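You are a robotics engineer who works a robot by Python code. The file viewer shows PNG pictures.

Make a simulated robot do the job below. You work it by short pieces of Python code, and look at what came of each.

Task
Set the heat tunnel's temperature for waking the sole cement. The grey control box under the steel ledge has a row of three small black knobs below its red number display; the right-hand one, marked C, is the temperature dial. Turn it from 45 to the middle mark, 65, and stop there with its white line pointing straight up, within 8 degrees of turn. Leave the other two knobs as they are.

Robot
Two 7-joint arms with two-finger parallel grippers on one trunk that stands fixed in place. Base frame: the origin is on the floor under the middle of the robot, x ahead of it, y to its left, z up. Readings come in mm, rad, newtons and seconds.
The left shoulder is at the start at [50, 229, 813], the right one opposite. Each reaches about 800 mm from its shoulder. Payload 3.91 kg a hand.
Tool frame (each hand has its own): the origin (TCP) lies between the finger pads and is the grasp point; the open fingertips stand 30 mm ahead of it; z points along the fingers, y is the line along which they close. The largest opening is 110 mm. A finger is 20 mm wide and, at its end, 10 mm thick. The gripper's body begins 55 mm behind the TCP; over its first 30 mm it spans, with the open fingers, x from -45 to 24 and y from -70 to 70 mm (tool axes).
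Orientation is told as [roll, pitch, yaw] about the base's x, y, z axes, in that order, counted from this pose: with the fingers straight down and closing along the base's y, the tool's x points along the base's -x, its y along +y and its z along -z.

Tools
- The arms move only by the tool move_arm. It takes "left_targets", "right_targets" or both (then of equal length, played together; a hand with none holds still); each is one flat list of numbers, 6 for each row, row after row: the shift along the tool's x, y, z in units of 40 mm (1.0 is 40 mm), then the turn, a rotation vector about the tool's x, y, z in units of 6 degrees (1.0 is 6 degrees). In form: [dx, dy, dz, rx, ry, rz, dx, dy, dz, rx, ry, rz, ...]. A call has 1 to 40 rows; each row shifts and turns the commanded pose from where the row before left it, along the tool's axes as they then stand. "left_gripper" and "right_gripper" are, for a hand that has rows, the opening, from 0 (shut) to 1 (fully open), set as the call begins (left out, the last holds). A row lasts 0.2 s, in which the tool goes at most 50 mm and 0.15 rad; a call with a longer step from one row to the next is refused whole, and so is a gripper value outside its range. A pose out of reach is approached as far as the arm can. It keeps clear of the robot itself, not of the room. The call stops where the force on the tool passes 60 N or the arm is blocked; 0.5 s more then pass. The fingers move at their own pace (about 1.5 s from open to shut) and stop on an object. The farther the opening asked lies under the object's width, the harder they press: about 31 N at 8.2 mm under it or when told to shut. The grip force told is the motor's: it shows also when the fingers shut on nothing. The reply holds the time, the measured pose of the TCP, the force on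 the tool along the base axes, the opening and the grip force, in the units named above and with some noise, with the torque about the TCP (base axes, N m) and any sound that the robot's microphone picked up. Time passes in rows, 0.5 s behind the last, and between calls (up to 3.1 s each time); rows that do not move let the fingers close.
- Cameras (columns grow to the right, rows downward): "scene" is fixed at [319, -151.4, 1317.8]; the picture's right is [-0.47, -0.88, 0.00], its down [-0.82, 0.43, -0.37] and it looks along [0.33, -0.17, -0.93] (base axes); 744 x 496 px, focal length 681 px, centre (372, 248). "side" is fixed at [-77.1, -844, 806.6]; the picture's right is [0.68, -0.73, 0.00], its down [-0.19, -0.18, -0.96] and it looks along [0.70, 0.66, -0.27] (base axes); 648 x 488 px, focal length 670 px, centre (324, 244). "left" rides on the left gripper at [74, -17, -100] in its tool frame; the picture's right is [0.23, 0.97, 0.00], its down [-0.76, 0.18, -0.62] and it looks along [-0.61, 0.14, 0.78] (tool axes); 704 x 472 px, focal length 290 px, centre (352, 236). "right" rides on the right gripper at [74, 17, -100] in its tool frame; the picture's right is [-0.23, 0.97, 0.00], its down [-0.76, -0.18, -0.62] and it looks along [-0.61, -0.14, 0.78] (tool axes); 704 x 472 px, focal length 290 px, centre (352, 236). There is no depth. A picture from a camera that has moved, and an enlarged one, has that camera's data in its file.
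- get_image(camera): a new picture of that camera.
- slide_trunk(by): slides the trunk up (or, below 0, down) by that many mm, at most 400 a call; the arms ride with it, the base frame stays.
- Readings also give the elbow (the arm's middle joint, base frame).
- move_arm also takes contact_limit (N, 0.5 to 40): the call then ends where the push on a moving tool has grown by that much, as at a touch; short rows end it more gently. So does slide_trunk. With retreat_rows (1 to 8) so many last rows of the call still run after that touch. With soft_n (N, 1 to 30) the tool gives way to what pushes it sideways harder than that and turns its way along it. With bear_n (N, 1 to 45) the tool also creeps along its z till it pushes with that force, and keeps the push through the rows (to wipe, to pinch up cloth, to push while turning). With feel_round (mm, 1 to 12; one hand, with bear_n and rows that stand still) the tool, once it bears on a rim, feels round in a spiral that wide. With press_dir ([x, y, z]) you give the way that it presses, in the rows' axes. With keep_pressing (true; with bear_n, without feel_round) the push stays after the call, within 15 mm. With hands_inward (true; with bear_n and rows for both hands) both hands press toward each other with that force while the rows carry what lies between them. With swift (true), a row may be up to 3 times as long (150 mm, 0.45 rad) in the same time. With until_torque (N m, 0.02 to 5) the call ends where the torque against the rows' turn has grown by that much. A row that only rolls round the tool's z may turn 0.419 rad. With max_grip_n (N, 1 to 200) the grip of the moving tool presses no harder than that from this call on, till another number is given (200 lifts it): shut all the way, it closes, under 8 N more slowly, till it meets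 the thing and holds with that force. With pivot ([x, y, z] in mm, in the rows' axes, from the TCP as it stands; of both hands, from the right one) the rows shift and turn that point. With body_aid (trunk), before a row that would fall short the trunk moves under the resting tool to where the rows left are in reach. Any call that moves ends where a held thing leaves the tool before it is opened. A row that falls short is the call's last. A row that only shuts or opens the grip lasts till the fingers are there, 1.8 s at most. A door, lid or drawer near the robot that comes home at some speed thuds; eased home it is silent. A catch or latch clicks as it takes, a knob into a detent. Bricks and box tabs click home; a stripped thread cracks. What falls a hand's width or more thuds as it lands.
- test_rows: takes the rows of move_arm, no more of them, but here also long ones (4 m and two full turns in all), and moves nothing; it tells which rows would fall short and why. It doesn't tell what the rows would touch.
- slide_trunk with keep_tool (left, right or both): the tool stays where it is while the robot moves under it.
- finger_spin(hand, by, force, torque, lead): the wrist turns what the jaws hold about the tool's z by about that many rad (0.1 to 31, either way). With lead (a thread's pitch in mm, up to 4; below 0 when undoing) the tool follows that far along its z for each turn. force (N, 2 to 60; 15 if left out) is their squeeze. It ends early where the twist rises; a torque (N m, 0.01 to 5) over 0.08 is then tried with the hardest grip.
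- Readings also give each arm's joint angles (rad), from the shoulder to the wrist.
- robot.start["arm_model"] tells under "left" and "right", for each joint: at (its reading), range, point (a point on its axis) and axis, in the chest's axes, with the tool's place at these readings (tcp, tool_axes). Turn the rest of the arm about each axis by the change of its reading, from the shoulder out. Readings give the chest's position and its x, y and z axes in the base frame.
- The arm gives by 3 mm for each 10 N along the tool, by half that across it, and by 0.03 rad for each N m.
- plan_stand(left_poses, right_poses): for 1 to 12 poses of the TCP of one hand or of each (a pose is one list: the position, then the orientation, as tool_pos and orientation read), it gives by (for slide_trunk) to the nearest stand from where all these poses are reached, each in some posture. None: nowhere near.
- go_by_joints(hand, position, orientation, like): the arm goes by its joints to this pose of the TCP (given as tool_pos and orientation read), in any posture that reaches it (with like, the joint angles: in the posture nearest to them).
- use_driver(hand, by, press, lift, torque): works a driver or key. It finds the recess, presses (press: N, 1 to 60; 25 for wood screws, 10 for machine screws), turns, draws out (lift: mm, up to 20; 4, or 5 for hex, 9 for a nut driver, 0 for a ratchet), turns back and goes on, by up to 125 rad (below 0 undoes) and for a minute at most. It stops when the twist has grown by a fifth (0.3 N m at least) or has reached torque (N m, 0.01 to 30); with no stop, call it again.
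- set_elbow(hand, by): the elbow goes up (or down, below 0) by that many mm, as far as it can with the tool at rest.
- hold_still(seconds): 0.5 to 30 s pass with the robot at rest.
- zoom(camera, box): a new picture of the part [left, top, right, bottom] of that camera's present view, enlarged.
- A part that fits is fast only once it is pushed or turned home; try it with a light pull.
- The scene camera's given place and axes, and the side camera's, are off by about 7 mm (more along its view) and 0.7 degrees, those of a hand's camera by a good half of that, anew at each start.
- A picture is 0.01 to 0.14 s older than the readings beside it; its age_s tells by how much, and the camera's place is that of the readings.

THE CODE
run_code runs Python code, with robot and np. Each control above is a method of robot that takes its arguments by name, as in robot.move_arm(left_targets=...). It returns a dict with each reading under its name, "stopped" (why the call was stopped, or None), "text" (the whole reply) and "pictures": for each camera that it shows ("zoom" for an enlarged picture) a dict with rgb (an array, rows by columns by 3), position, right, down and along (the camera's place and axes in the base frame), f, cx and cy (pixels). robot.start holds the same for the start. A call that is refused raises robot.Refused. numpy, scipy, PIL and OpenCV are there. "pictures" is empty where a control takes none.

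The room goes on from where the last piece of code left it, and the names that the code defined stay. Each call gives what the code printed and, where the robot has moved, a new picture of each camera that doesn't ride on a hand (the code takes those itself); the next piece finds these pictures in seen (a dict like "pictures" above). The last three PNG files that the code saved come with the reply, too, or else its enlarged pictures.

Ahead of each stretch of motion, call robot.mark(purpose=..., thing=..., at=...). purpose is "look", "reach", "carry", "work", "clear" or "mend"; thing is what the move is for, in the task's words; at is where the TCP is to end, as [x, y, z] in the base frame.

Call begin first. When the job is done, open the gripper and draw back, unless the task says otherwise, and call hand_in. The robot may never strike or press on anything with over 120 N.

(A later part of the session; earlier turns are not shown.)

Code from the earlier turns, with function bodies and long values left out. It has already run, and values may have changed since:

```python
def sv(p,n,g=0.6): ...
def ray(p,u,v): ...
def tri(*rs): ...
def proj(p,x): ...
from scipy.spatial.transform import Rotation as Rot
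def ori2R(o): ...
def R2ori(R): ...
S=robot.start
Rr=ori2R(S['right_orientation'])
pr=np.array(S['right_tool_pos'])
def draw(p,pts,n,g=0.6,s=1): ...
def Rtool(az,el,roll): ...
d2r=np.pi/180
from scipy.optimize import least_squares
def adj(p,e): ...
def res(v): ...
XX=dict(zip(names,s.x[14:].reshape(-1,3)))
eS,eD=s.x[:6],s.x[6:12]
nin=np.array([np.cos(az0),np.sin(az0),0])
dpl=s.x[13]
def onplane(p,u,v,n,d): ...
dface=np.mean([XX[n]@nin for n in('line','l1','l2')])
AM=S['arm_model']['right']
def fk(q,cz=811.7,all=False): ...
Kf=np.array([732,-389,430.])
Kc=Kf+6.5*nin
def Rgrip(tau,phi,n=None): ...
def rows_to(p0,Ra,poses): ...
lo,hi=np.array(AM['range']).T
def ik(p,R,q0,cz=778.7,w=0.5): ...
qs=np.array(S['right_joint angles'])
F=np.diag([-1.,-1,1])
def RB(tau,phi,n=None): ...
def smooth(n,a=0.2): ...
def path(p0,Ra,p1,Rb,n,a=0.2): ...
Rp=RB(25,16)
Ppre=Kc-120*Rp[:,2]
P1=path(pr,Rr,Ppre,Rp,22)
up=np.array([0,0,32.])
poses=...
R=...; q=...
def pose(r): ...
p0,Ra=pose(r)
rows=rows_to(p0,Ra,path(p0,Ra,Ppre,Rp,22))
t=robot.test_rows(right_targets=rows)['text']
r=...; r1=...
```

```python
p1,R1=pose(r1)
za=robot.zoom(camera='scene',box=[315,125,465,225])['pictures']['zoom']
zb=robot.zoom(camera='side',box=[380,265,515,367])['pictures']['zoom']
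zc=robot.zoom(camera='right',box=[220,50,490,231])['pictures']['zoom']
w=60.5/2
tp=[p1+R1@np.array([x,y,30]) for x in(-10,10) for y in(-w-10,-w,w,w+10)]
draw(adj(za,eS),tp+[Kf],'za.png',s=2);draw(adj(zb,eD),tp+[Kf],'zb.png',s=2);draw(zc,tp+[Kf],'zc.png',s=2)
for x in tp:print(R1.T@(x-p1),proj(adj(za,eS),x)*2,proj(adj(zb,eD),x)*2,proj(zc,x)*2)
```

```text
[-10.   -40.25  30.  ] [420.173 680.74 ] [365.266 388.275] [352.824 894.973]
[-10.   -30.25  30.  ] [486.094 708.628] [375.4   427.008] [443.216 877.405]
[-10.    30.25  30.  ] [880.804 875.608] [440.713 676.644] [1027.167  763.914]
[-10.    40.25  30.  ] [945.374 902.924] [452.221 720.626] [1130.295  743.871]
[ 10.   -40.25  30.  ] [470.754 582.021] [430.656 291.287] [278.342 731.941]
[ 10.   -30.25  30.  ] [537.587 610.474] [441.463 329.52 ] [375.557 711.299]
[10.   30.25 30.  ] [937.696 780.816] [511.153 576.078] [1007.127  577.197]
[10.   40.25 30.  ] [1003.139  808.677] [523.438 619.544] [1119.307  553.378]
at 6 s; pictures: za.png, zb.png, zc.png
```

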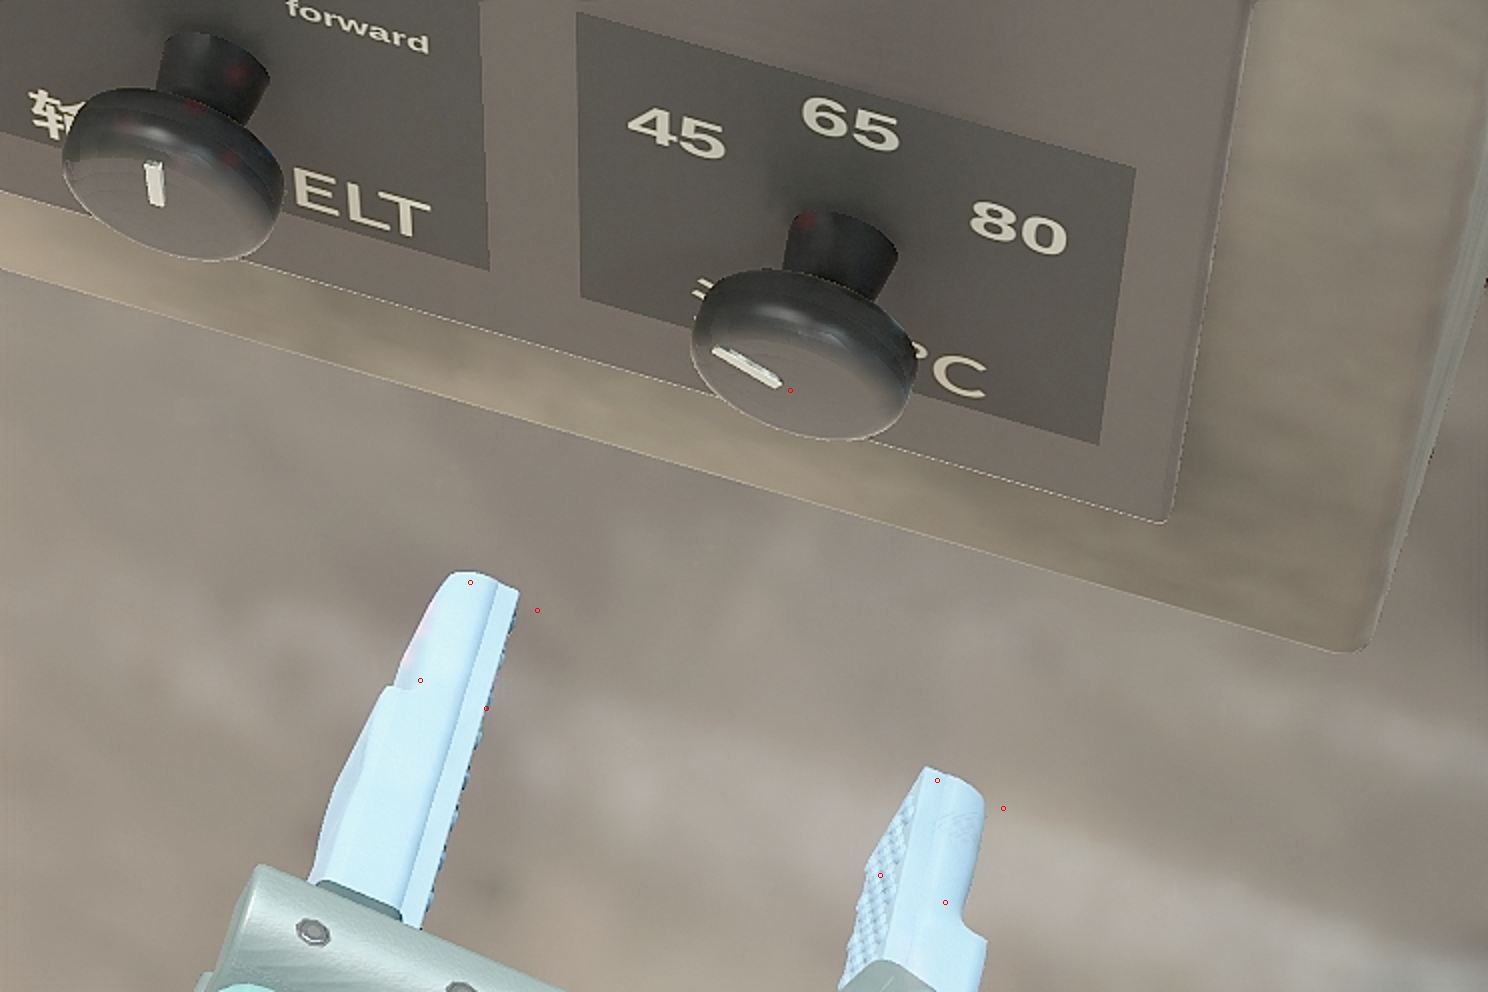

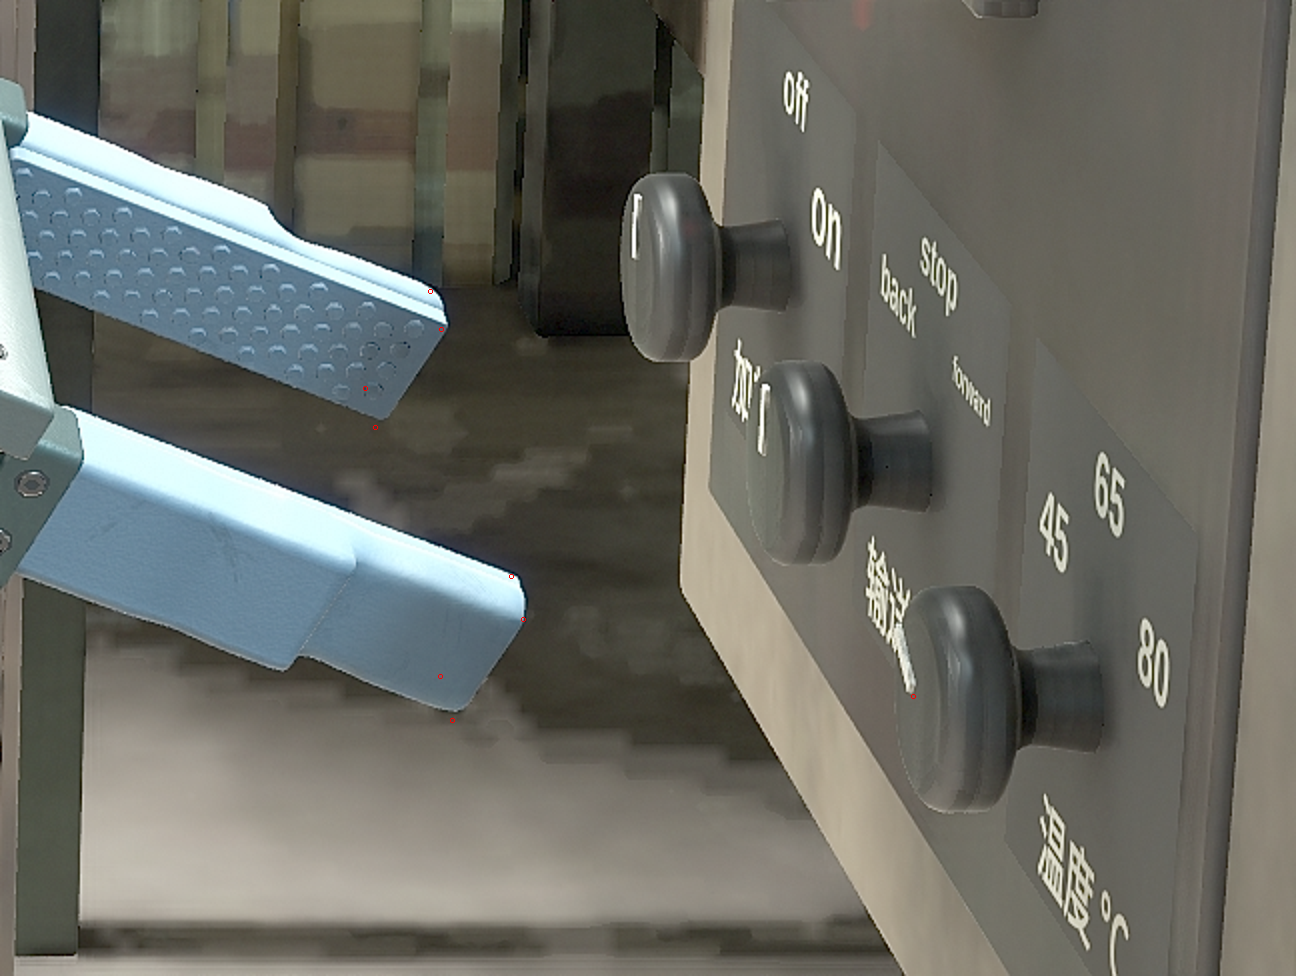

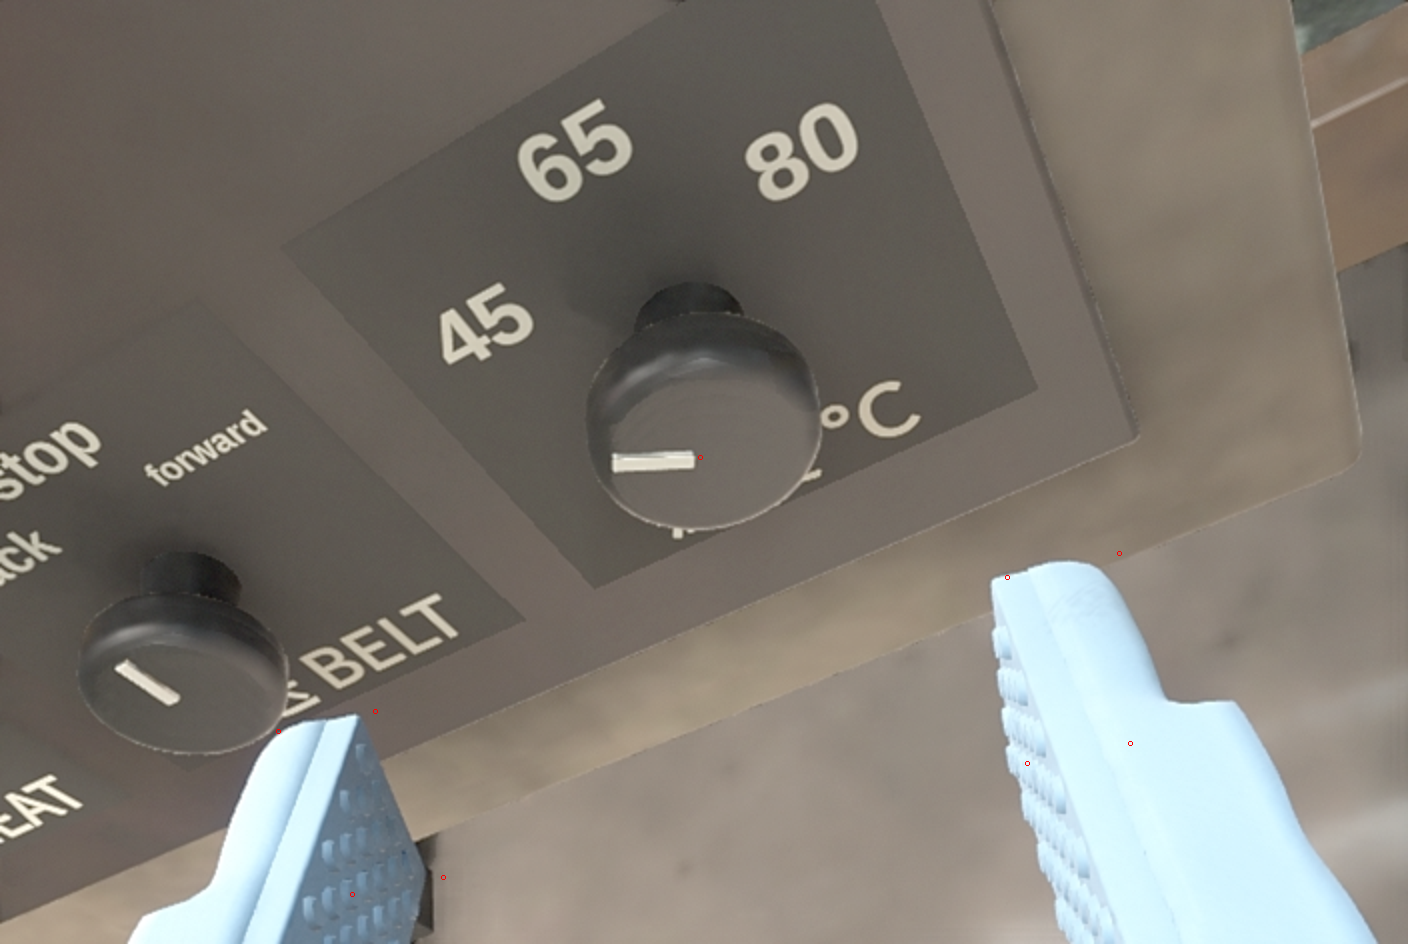

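```python
A,B=adj(za,eS),adj(zb,eD)
def r2(p,u,v):return ray(p,u/2,v/2)
offs=[]
for t,a,b,c in[([9.5,-w,30],(520,591),(448,322),(358,716)),([9.5,w,30],(926,767),(517,574),(992,581))]:
    x,e=tri(r2(A,*a),r2(B,*b));offs.append(x-(p1+R1@t));print(R1.T@(x-p1),e,R1.T@(tri(r2(A,*a),r2(B,*b),r2(zc,*c))[0]-p1))
off=np.mean(offs,0);print('off',off)
lat=np.array([nin[1],-nin[0],0]) # viewer's right
# fit the head's outline: rounded disc
def head_pts(c,rad,th,rr,n=nin):
    a=np.linspace(0,2*np.pi,90,endpoint=False);P=[]
    for s_ in(-1,1):
        for b in np.linspace(0,np.pi/2,7):
            r_=rad-rr+rr*np.cos(b);z_=s_*(th/2-rr+rr*np.sin(b))
            P.append(c+z_*n+r_*(np.outer(np.cos(a),lat)+np.outer(np.sin(a),[0,0,1])))
    return np.vstack(P)
from scipy.spatial import ConvexHull
def projs(p,X):
    d=X-p['position'];z=d@p['along'];return np.c_[p['cx']+p['f']*(d@p['right'])/z,p['cy']+p['f']*(d@p['down'])/z]
sil=[(A,[(691,335),(917,368),(770,269),(835,440),(712,285),(893,421),(735,405),(878,304)]),(B,[(955,586),(955,813),(1023,695),(896,705),(997,607),(995,798),(912,780),(915,610)]),(zc,[(587,425),(822,415),(705,311),(705,529),(618,348),(790,343),(625,500),(790,492)])]
def rs(v,use):
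    out=[]
    for i in use:
        p,uv=sil[i];E=ConvexHull(2*projs(p,head_pts(v[:3],*v[3:]))).equations
        out+=list((np.array(uv)@E[:,:2].T+E[:,2]).max(1))
    return np.r_[out,(v[5]-4)*.5]
for use in([0,1],[0,1,2]):
    f=least_squares(rs,np.r_[Kc,17,13,4],args=(use,),diff_step=1e-5);print(use,f.x,f.cost, 'to panel',dpl-f.x[:3]@nin)
    if use==[0,1]:Hc=f.x[:3].copy();Hs=f.x[3:].copy()
def ang(p,a,b,d):
    x=onplane(p,a[0]/2,a[1]/2,nin,d);y=onplane(p,b[0]/2,b[1]/2,nin,d);v=y-x
    return np.degrees(np.arctan2(v@lat,v[2])),np.linalg.norm(v)
print(ang(zc,(694,461),(612,465),dface),ang(zc,(173,700),(120,667),dface),ang(A,(779,384),(714,352),dface),ang(A,(156,206),(153,163),dface))
K2=Hc-off;print('K2',K2,K2-Kc,R1.T@(K2-p1))
```

```text
[ 10.051 -33.365  31.946] [0.2, 0.2] [  9.61  -33.171  32.021]
[ 9.637 28.273 31.828] [0.2, 0.2] [ 9.548 28.6   31.659]
off [3.139 0.507 0.228]
[0, 1] [ 736.849 -393.79   429.449   17.222   13.216    6.608] 23.33678849365347 to panel 21.450437970151143
[0, 1, 2] [ 736.39  -394.083  429.419   17.099   12.833    5.814] 111.15960370934233 to panel 21.568444470566988
(np.float64(-60.26501993101454), np.float64(11.763222044817459)) (np.float64(-2.947874221870013), np.float64(10.962711065860699)) (np.float64(-67.75851456297067), np.float64(10.960305695466497)) (np.float64(1.860690436259162), np.float64(12.865822613572591))
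K2 [ 733.709 -394.297  429.221] [-2.894 -0.708 -0.779] [ -1.07    1.768 119.594]
at 6 s; pictures: none, as the robot has not moved
```

```python
K2=K2+0.3*R1[:,1]
G=18
Pg=K2-G*Rp[:,2]
app=path(p1,R1,Pg,Rp,9,0.35)
turn=[(K2-G*RB(25,ph)[:,2],RB(25,ph)) for ph in range(20,86,5)]
t=robot.test_rows(right_targets=rows_to(p1,R1,app+turn))['text'];print(t)
if 'every row' in t:
    robot.mark(purpose='reach',thing='temperature dial (right-hand knob, marked C)',at=[float(v) for v in Pg])
    r=robot.move_arm(right_targets=rows_to(p1,R1,app));print(r['text']);r2_=r
    p2,R2=pose(r);print(R2.T@(K2-p2),Rot.from_matrix(Rp.T@R2).as_rotvec()/d2r)
    def look(tag,pts):
        za=robot.zoom(camera='scene',box=[330,115,460,202])['pictures']['zoom']
        zb=robot.zoom(camera='side',box=[410,290,520,373])['pictures']['zoom']
        zc=robot.zoom(camera='right',box=[200,70,500,271])['pictures']['zoom']
        draw(adj(za,eS),pts,tag+'a.png');draw(adj(zb,eD),pts,tag+'b.png');draw(zc,pts,tag+'c.png',s=2)
        return adj(za,eS),adj(zb,eD),zc
    L2=look('g',[])
```

```text
every row is in reach
t: 8.3
left_tool_pos: [284.8, -45.7, 638.8]
left_orientation: [0.0, 0.003, 0.0]
left_contact_force: [-0.3, -0.2, 0.0]
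left_wrist_torque: [-0.02, 0.01, -0.02]
left_gripper_width: 110.2
left_gripper_force: 0.0
left_joint angles: [1.293, 0.03, -1.197, 1.995, 1.45, -2.011, 1.887]
left_elbow: [349.7, 220.0, 701.2]
right_tool_pos: [719.6, -384.3, 434.8]
right_orientation: [-0.604, 1.061, 1.821]
right_contact_force: [-0.1, -1.3, 0.9]
right_wrist_torque: [-0.02, 0.0, -0.01]
right_gripper_width: 60.5
right_gripper_force: 0.1
right_joint angles: [1.178, 0.34, -1.859, 0.545, 0.229, -0.773, -0.911]
right_elbow: [321.9, -312.4, 658.5]
right joints allow a turn about the tool's z of: [4.363, -2.269]
trunk travel left (down, up): [-1.0, 502.0]
chest position: [0.1, 0.6, 779.7]
chest axes: [[1.0, 0.0, -0.0001], [0.0, 1.0, 0.0], [0.0001, 0.0, 1.0]]
[ 1.561 -0.835 18.064] [ 0.304  0.205 -0.041]
at 8 s; pictures: scene, side, ga.png, gb.png, gc.png
```

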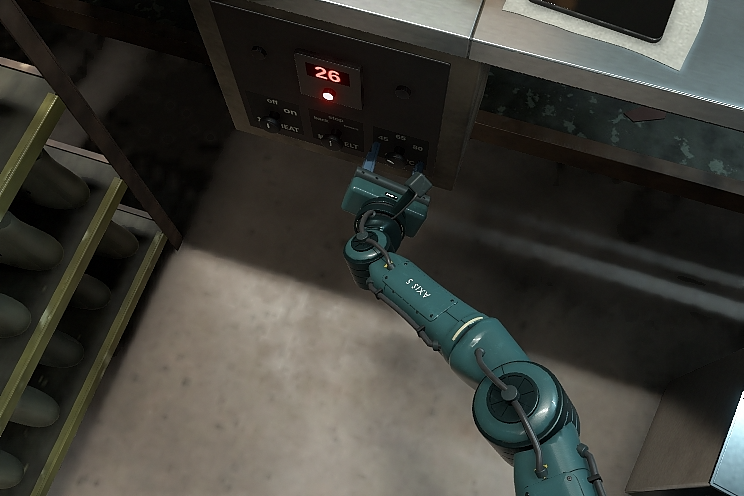

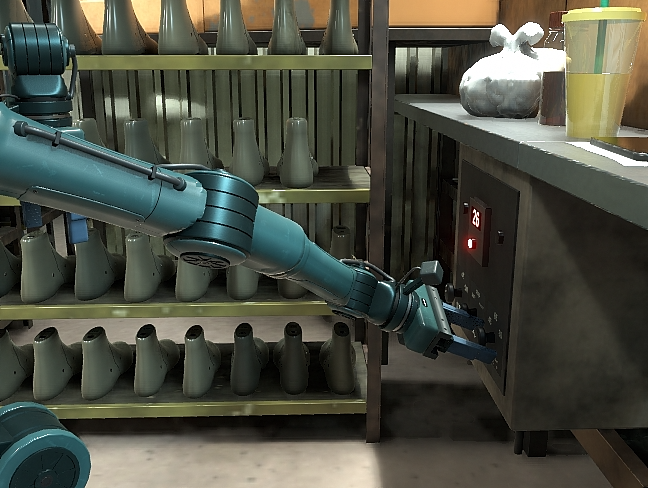

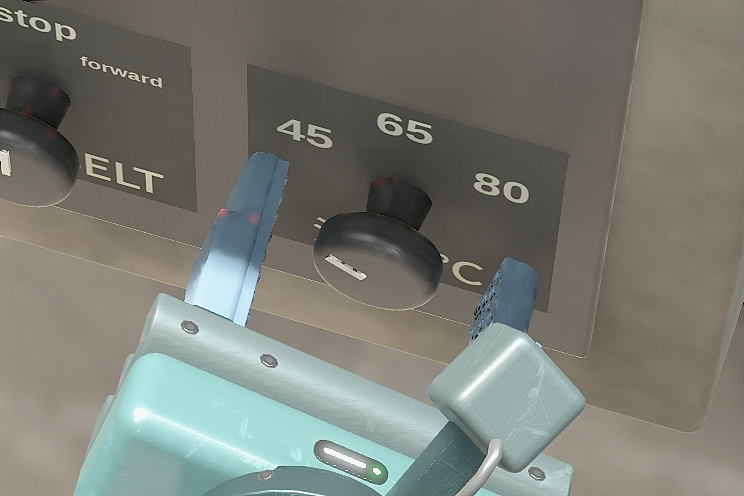

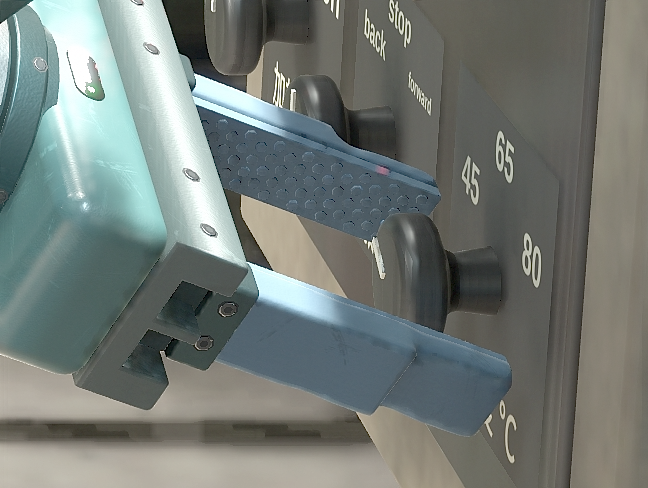

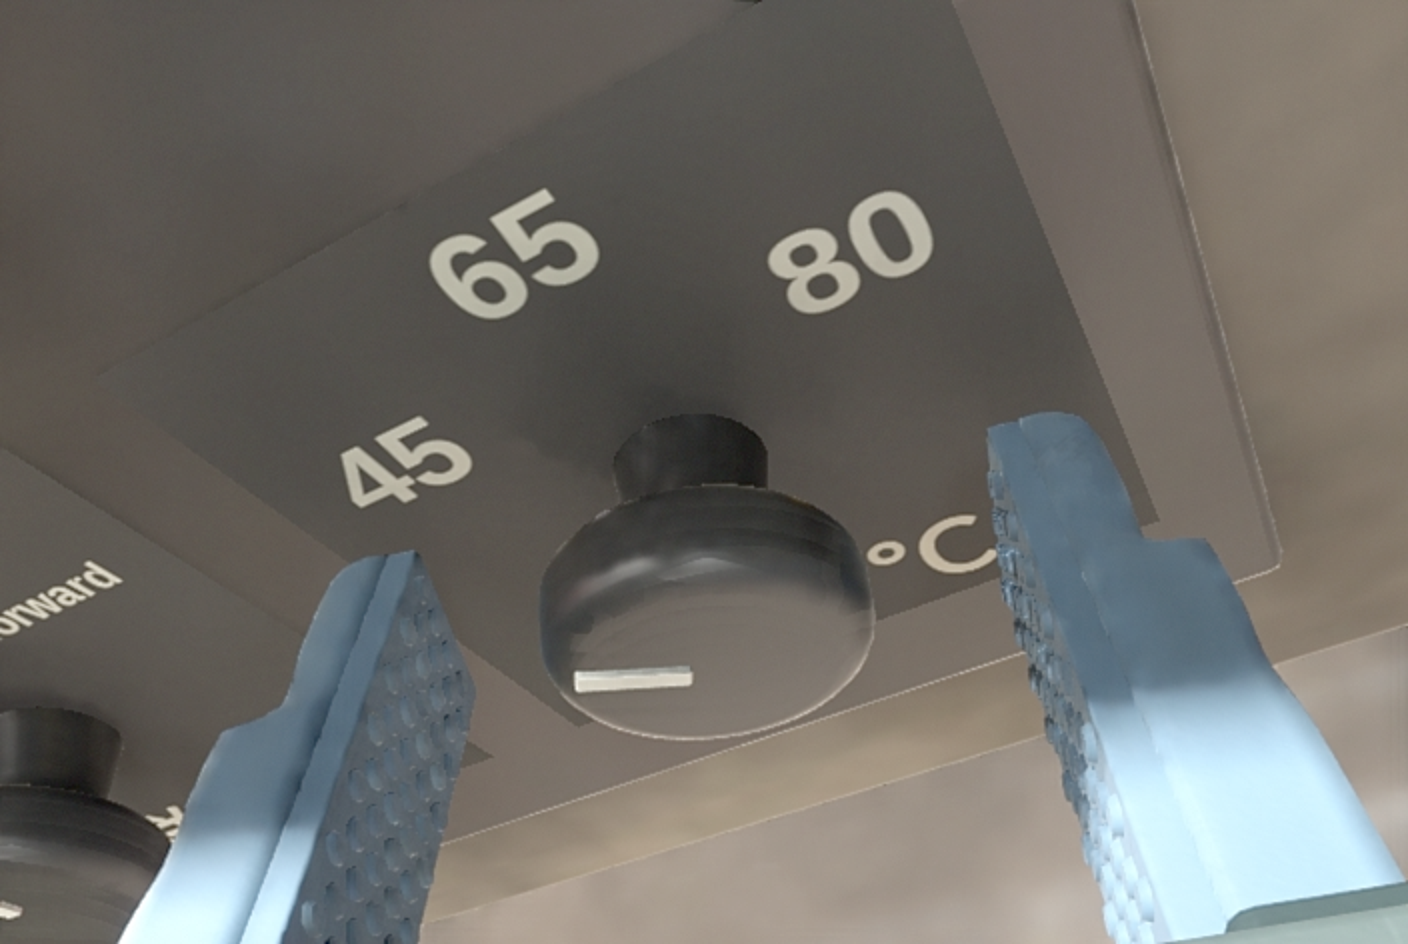

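```python
A2,B2,C2=L2
xl=tri(ray(A2,289,162),ray(B2,440,194));xr=tri(ray(A2,505,257),ray(B2,506,358));print(xl,xr)
mid=(xl[0]+xr[0])/2
print('knob in tool',R2.T@(Hc-mid)+[9.5,0,30],'tips to panel',dpl-xl[0]@nin,dpl-xr[0]@nin)
sil.append((C2,[(540,620),(875,610),(720,485),(690,740),(570,541),(845,526),(585,715),(825,697),(620,503),(800,497)]))
f=least_squares(lambda v:rs(np.r_[v,17.1,13,5],[3]),K2,diff_step=1e-5);print('hand cam',R2.T@(f.x-p2),f.cost)
for uv in[(415,551),(988,428)]:print(R2.T@(onplane(C2,uv[0]/2,uv[1]/2,R2[:,2],p2@R2[:,2]+30)-p2))
print(ang(C2,(692,679),(576,685),K2@nin-7))
```

```text
(array([ 767.087, -383.472,  441.275]), [0.0, 0.0]) (array([ 726.037, -425.79 ,  422.48 ]), [0.2, 0.2])
knob in tool [ 1.08  -0.189 17.882] tips to panel 7.31990191429918 6.51551079613705
hand cam [ 2.552 -1.974 20.229] 16.33853432795634
[ 12.279 -31.946  30.   ]
[12.334 29.401 30.   ]
(np.float64(-59.13594744987495), np.float64(11.213819362455041))
at 8 s; pictures: none, as the robot has not moved
```

```python
Pe=K2-G*RB(25,76)[:,2]
robot.mark(purpose='work',thing='temperature dial: turn from 45 to 65',at=[float(v) for v in Pe])
def brief(r):print('\n'.join(l for l in r['text'].splitlines() if not l.startswith(('left','chest'))),'\nstopped',r['stopped'])
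r=robot.move_arm(right_targets=[0]*6,right_gripper=0,max_grip_n=20);brief(r);r3=r
if 29<r['right_gripper_width']<37 and r['right_gripper_force']>10 and np.linalg.norm(r['right_contact_force'])<15:
    nt=R2.T@nin;steps=np.diff(np.r_[0,smooth(12,0.25)])*60/6
    rows=[float(v) for s_ in steps for v in [0,0,0,*(nt*s_)]]
    r=robot.move_arm(right_targets=rows,pivot=[0.9,-0.2,18],until_torque=0.8);brief(r);r4=r
    p4,R4=pose(r);rv=Rot.from_matrix(R4@R2.T).as_rotvec()/d2r;print(rv,rv@nin,R4.T@(K2-p4))
L4=look('t',[])
```

```text
t: 10.1
right_tool_pos: [720.0, -384.3, 435.3]
right_orientation: [-0.604, 1.061, 1.821]
right_contact_force: [2.5, 0.9, -0.7]
right_mean force: [0.4, 0.27, -0.1]
right_wrist_torque: [-0.05, -0.01, -0.03]
right_gripper_width: 33.8
right_gripper_force: 18.5
right_joint angles: [1.18, 0.342, -1.859, 0.545, 0.229, -0.771, -0.911]
right_elbow: [324.8, -315.1, 660.2]
right joints allow a turn about the tool's z of: [4.363, -2.269]
trunk travel left (down, up): [-1.0, 502.0] 
stopped None
t: 12.8
right_tool_pos: [717.4, -387.4, 430.8]
right_orientation: [-1.472, 0.223, 1.23]
right_contact_force: [0.2, 1.5, 2.0]
right_wrist_torque: [0.02, 0.04, 0.06]
right_gripper_width: 33.7
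right_gripper_force: 18.4
right_joint angles: [1.007, 0.41, -1.686, 0.529, -0.7, -0.695, 0.684]
right_elbow: [295.5, -333.6, 622.5]
right joints allow a turn about the tool's z of: [2.443, -3.84]
trunk travel left (down, up): [-1.0, 502.0]
heard: click 
stopped None
[ 42.417 -42.375  -0.058] 59.95728523804333 [ 0.909  0.17  17.655]
at 13 s; pictures: scene, side, ta.png, tb.png, tc.png
```

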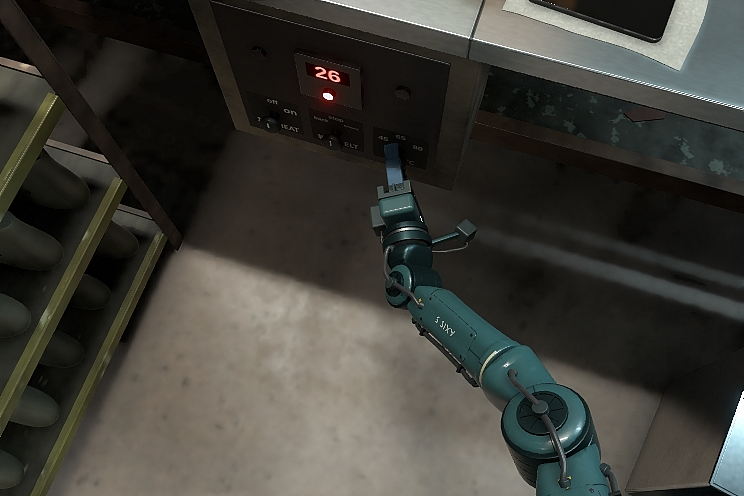

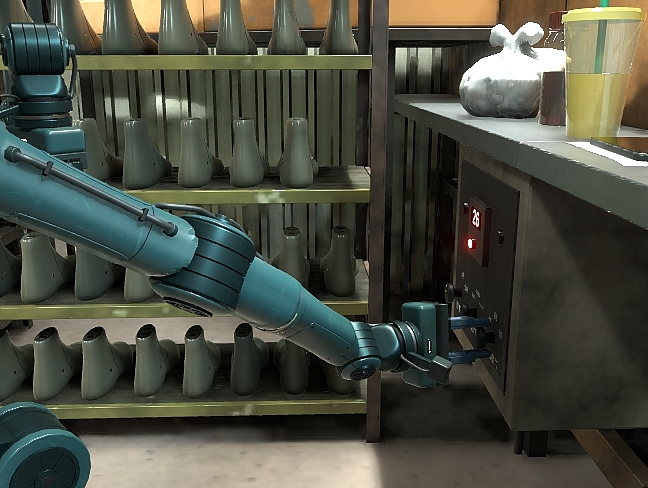

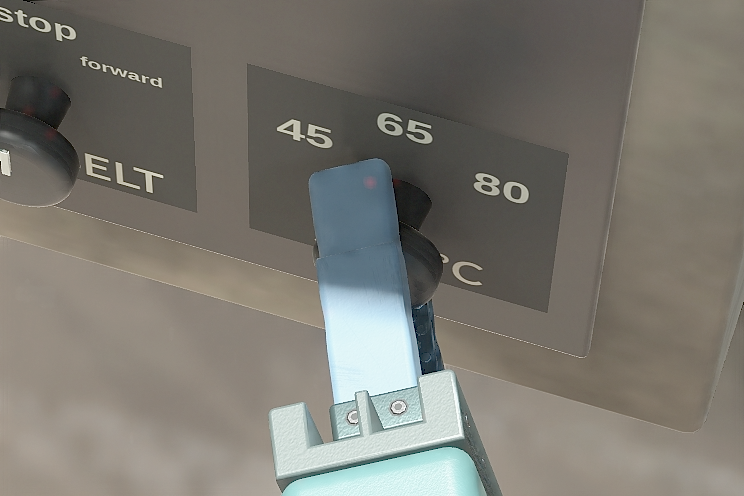

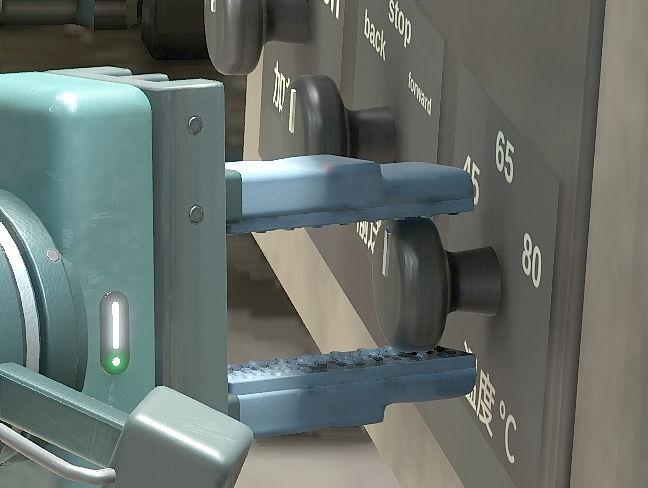

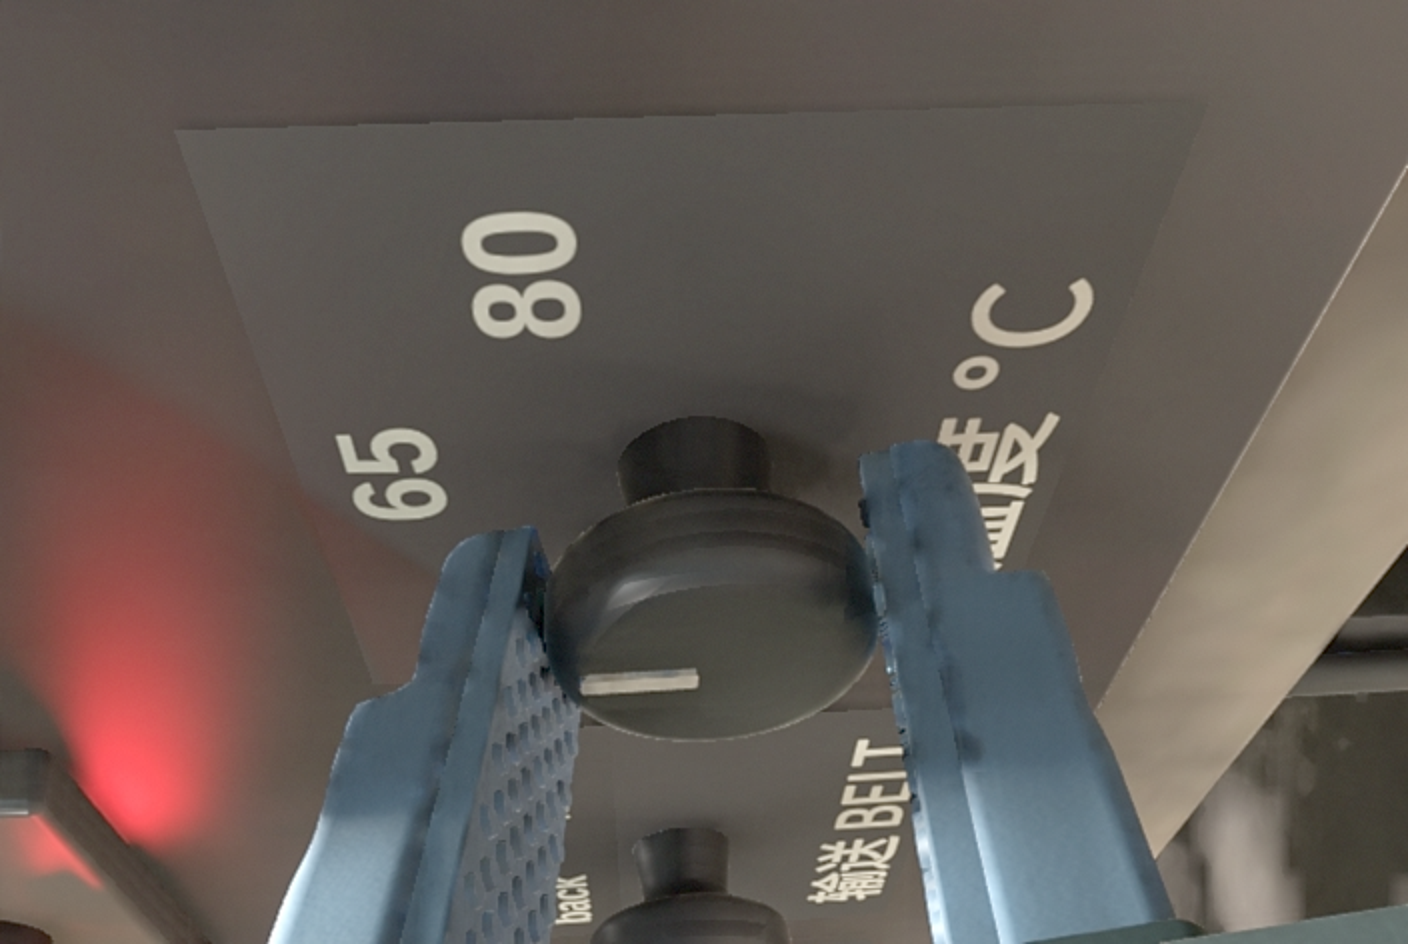

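```python
C4=L4[2]
a=ang(C4,(698,682),(582,688),K2@nin-7);print('line',a,'label edge',ang(C4,(1207,99),(176,130),K2@nin+21.5))
if abs(a[0])<4:
    Pb=p4-130*R4[:,2]
    robot.mark(purpose='clear',thing='temperature dial',at=[float(v) for v in Pb])
    st=np.diff(np.r_[0,smooth(9,0.35)])*130/40
    rows=[0.]*18+[float(v) for s_ in st for v in [0,0,-s_,0,0,0]]
    r=robot.move_arm(right_targets=rows,right_gripper=0.65);brief(r)
    L5=look('e',[])
    zz=robot.zoom(camera='scene',box=[235,50,445,190])['pictures']['zoom'];sv(zz,'ea.png')
```

```text
line (np.float64(0.7795225901355152), np.float64(11.193269137478838)) label edge (np.float64(-0.13286188077272348), np.float64(82.92872072980678))
t: 16.1
right_tool_pos: [597.0, -340.9, 442.2]
right_orientation: [-1.472, 0.223, 1.23]
right_contact_force: [0.3, -0.4, -0.7]
right_wrist_torque: [-0.01, 0.02, -0.01]
right_gripper_width: 71.6
right_gripper_force: 0.0
right_joint angles: [0.967, 0.775, -1.74, 1.403, -0.565, -1.183, 0.421]
right_elbow: [243.2, -433.9, 642.3]
right joints allow a turn about the tool's z of: [3.316, -3.84]
trunk travel left (down, up): [-1.0, 502.0] 
stopped None
at 16 s; pictures: scene, side, eb.png, ec.png, ea.png
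```

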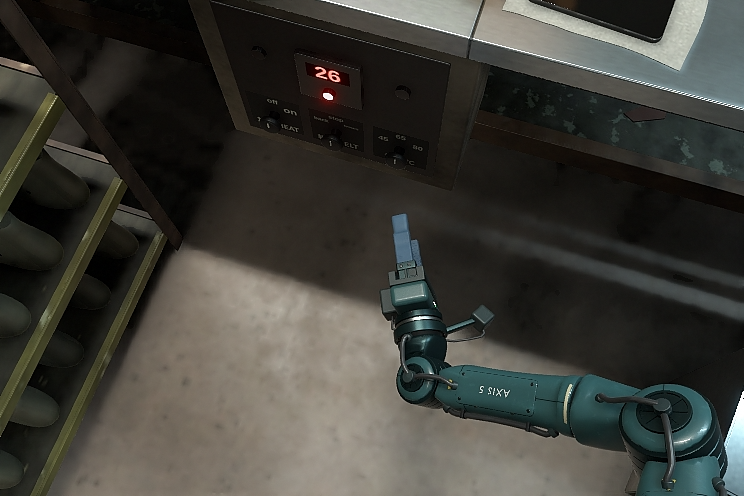

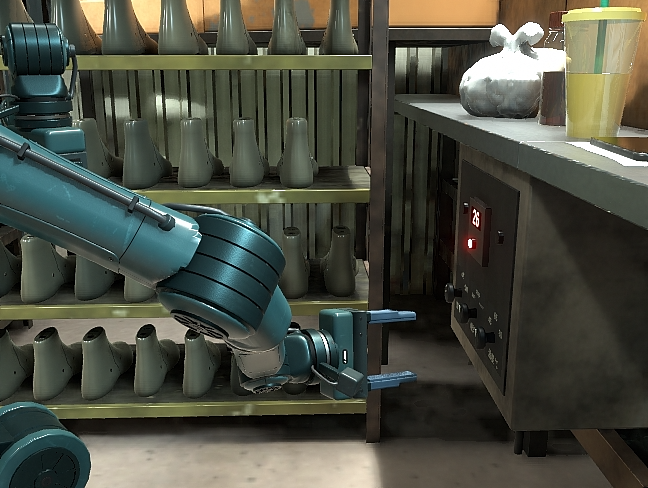

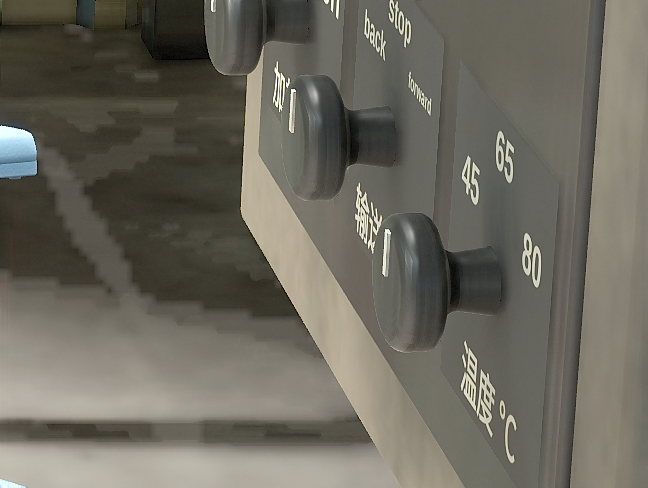

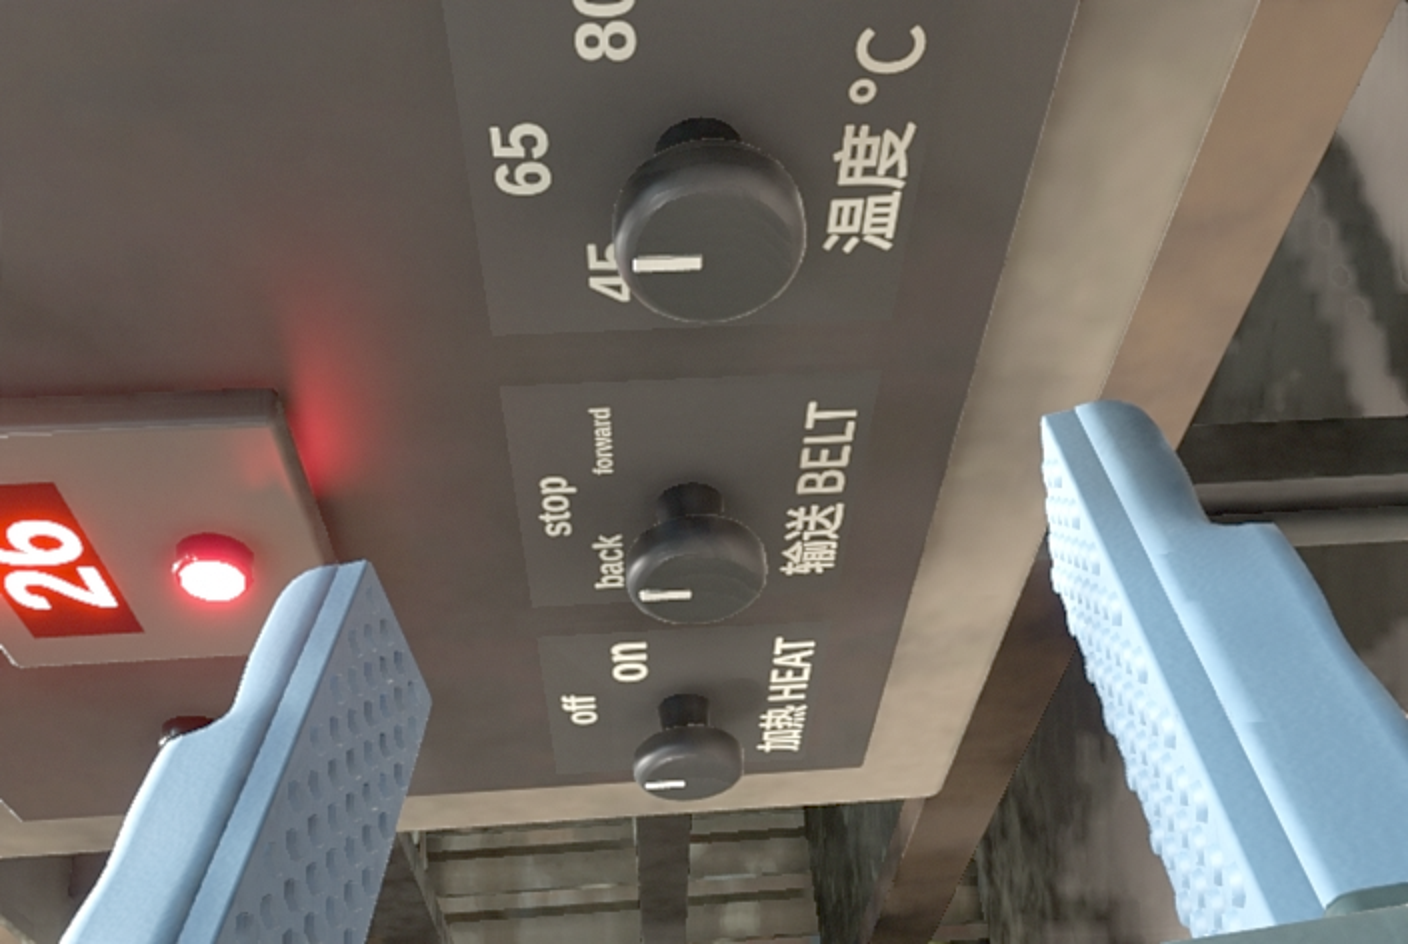

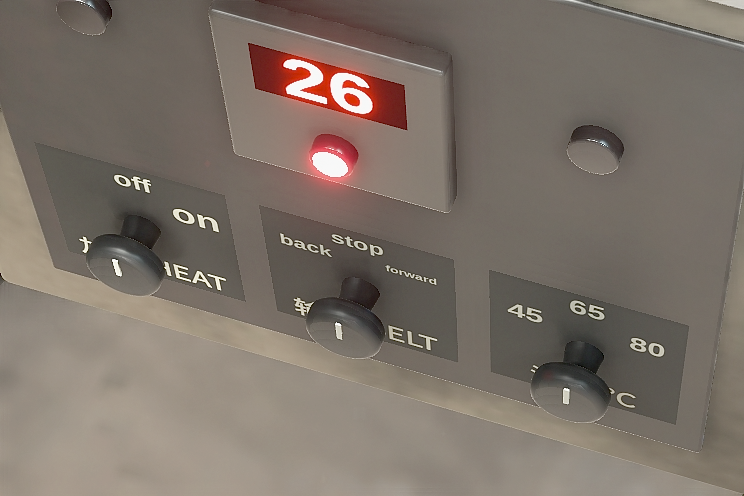

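Request:
hand_in()

```text
Handed in.
```

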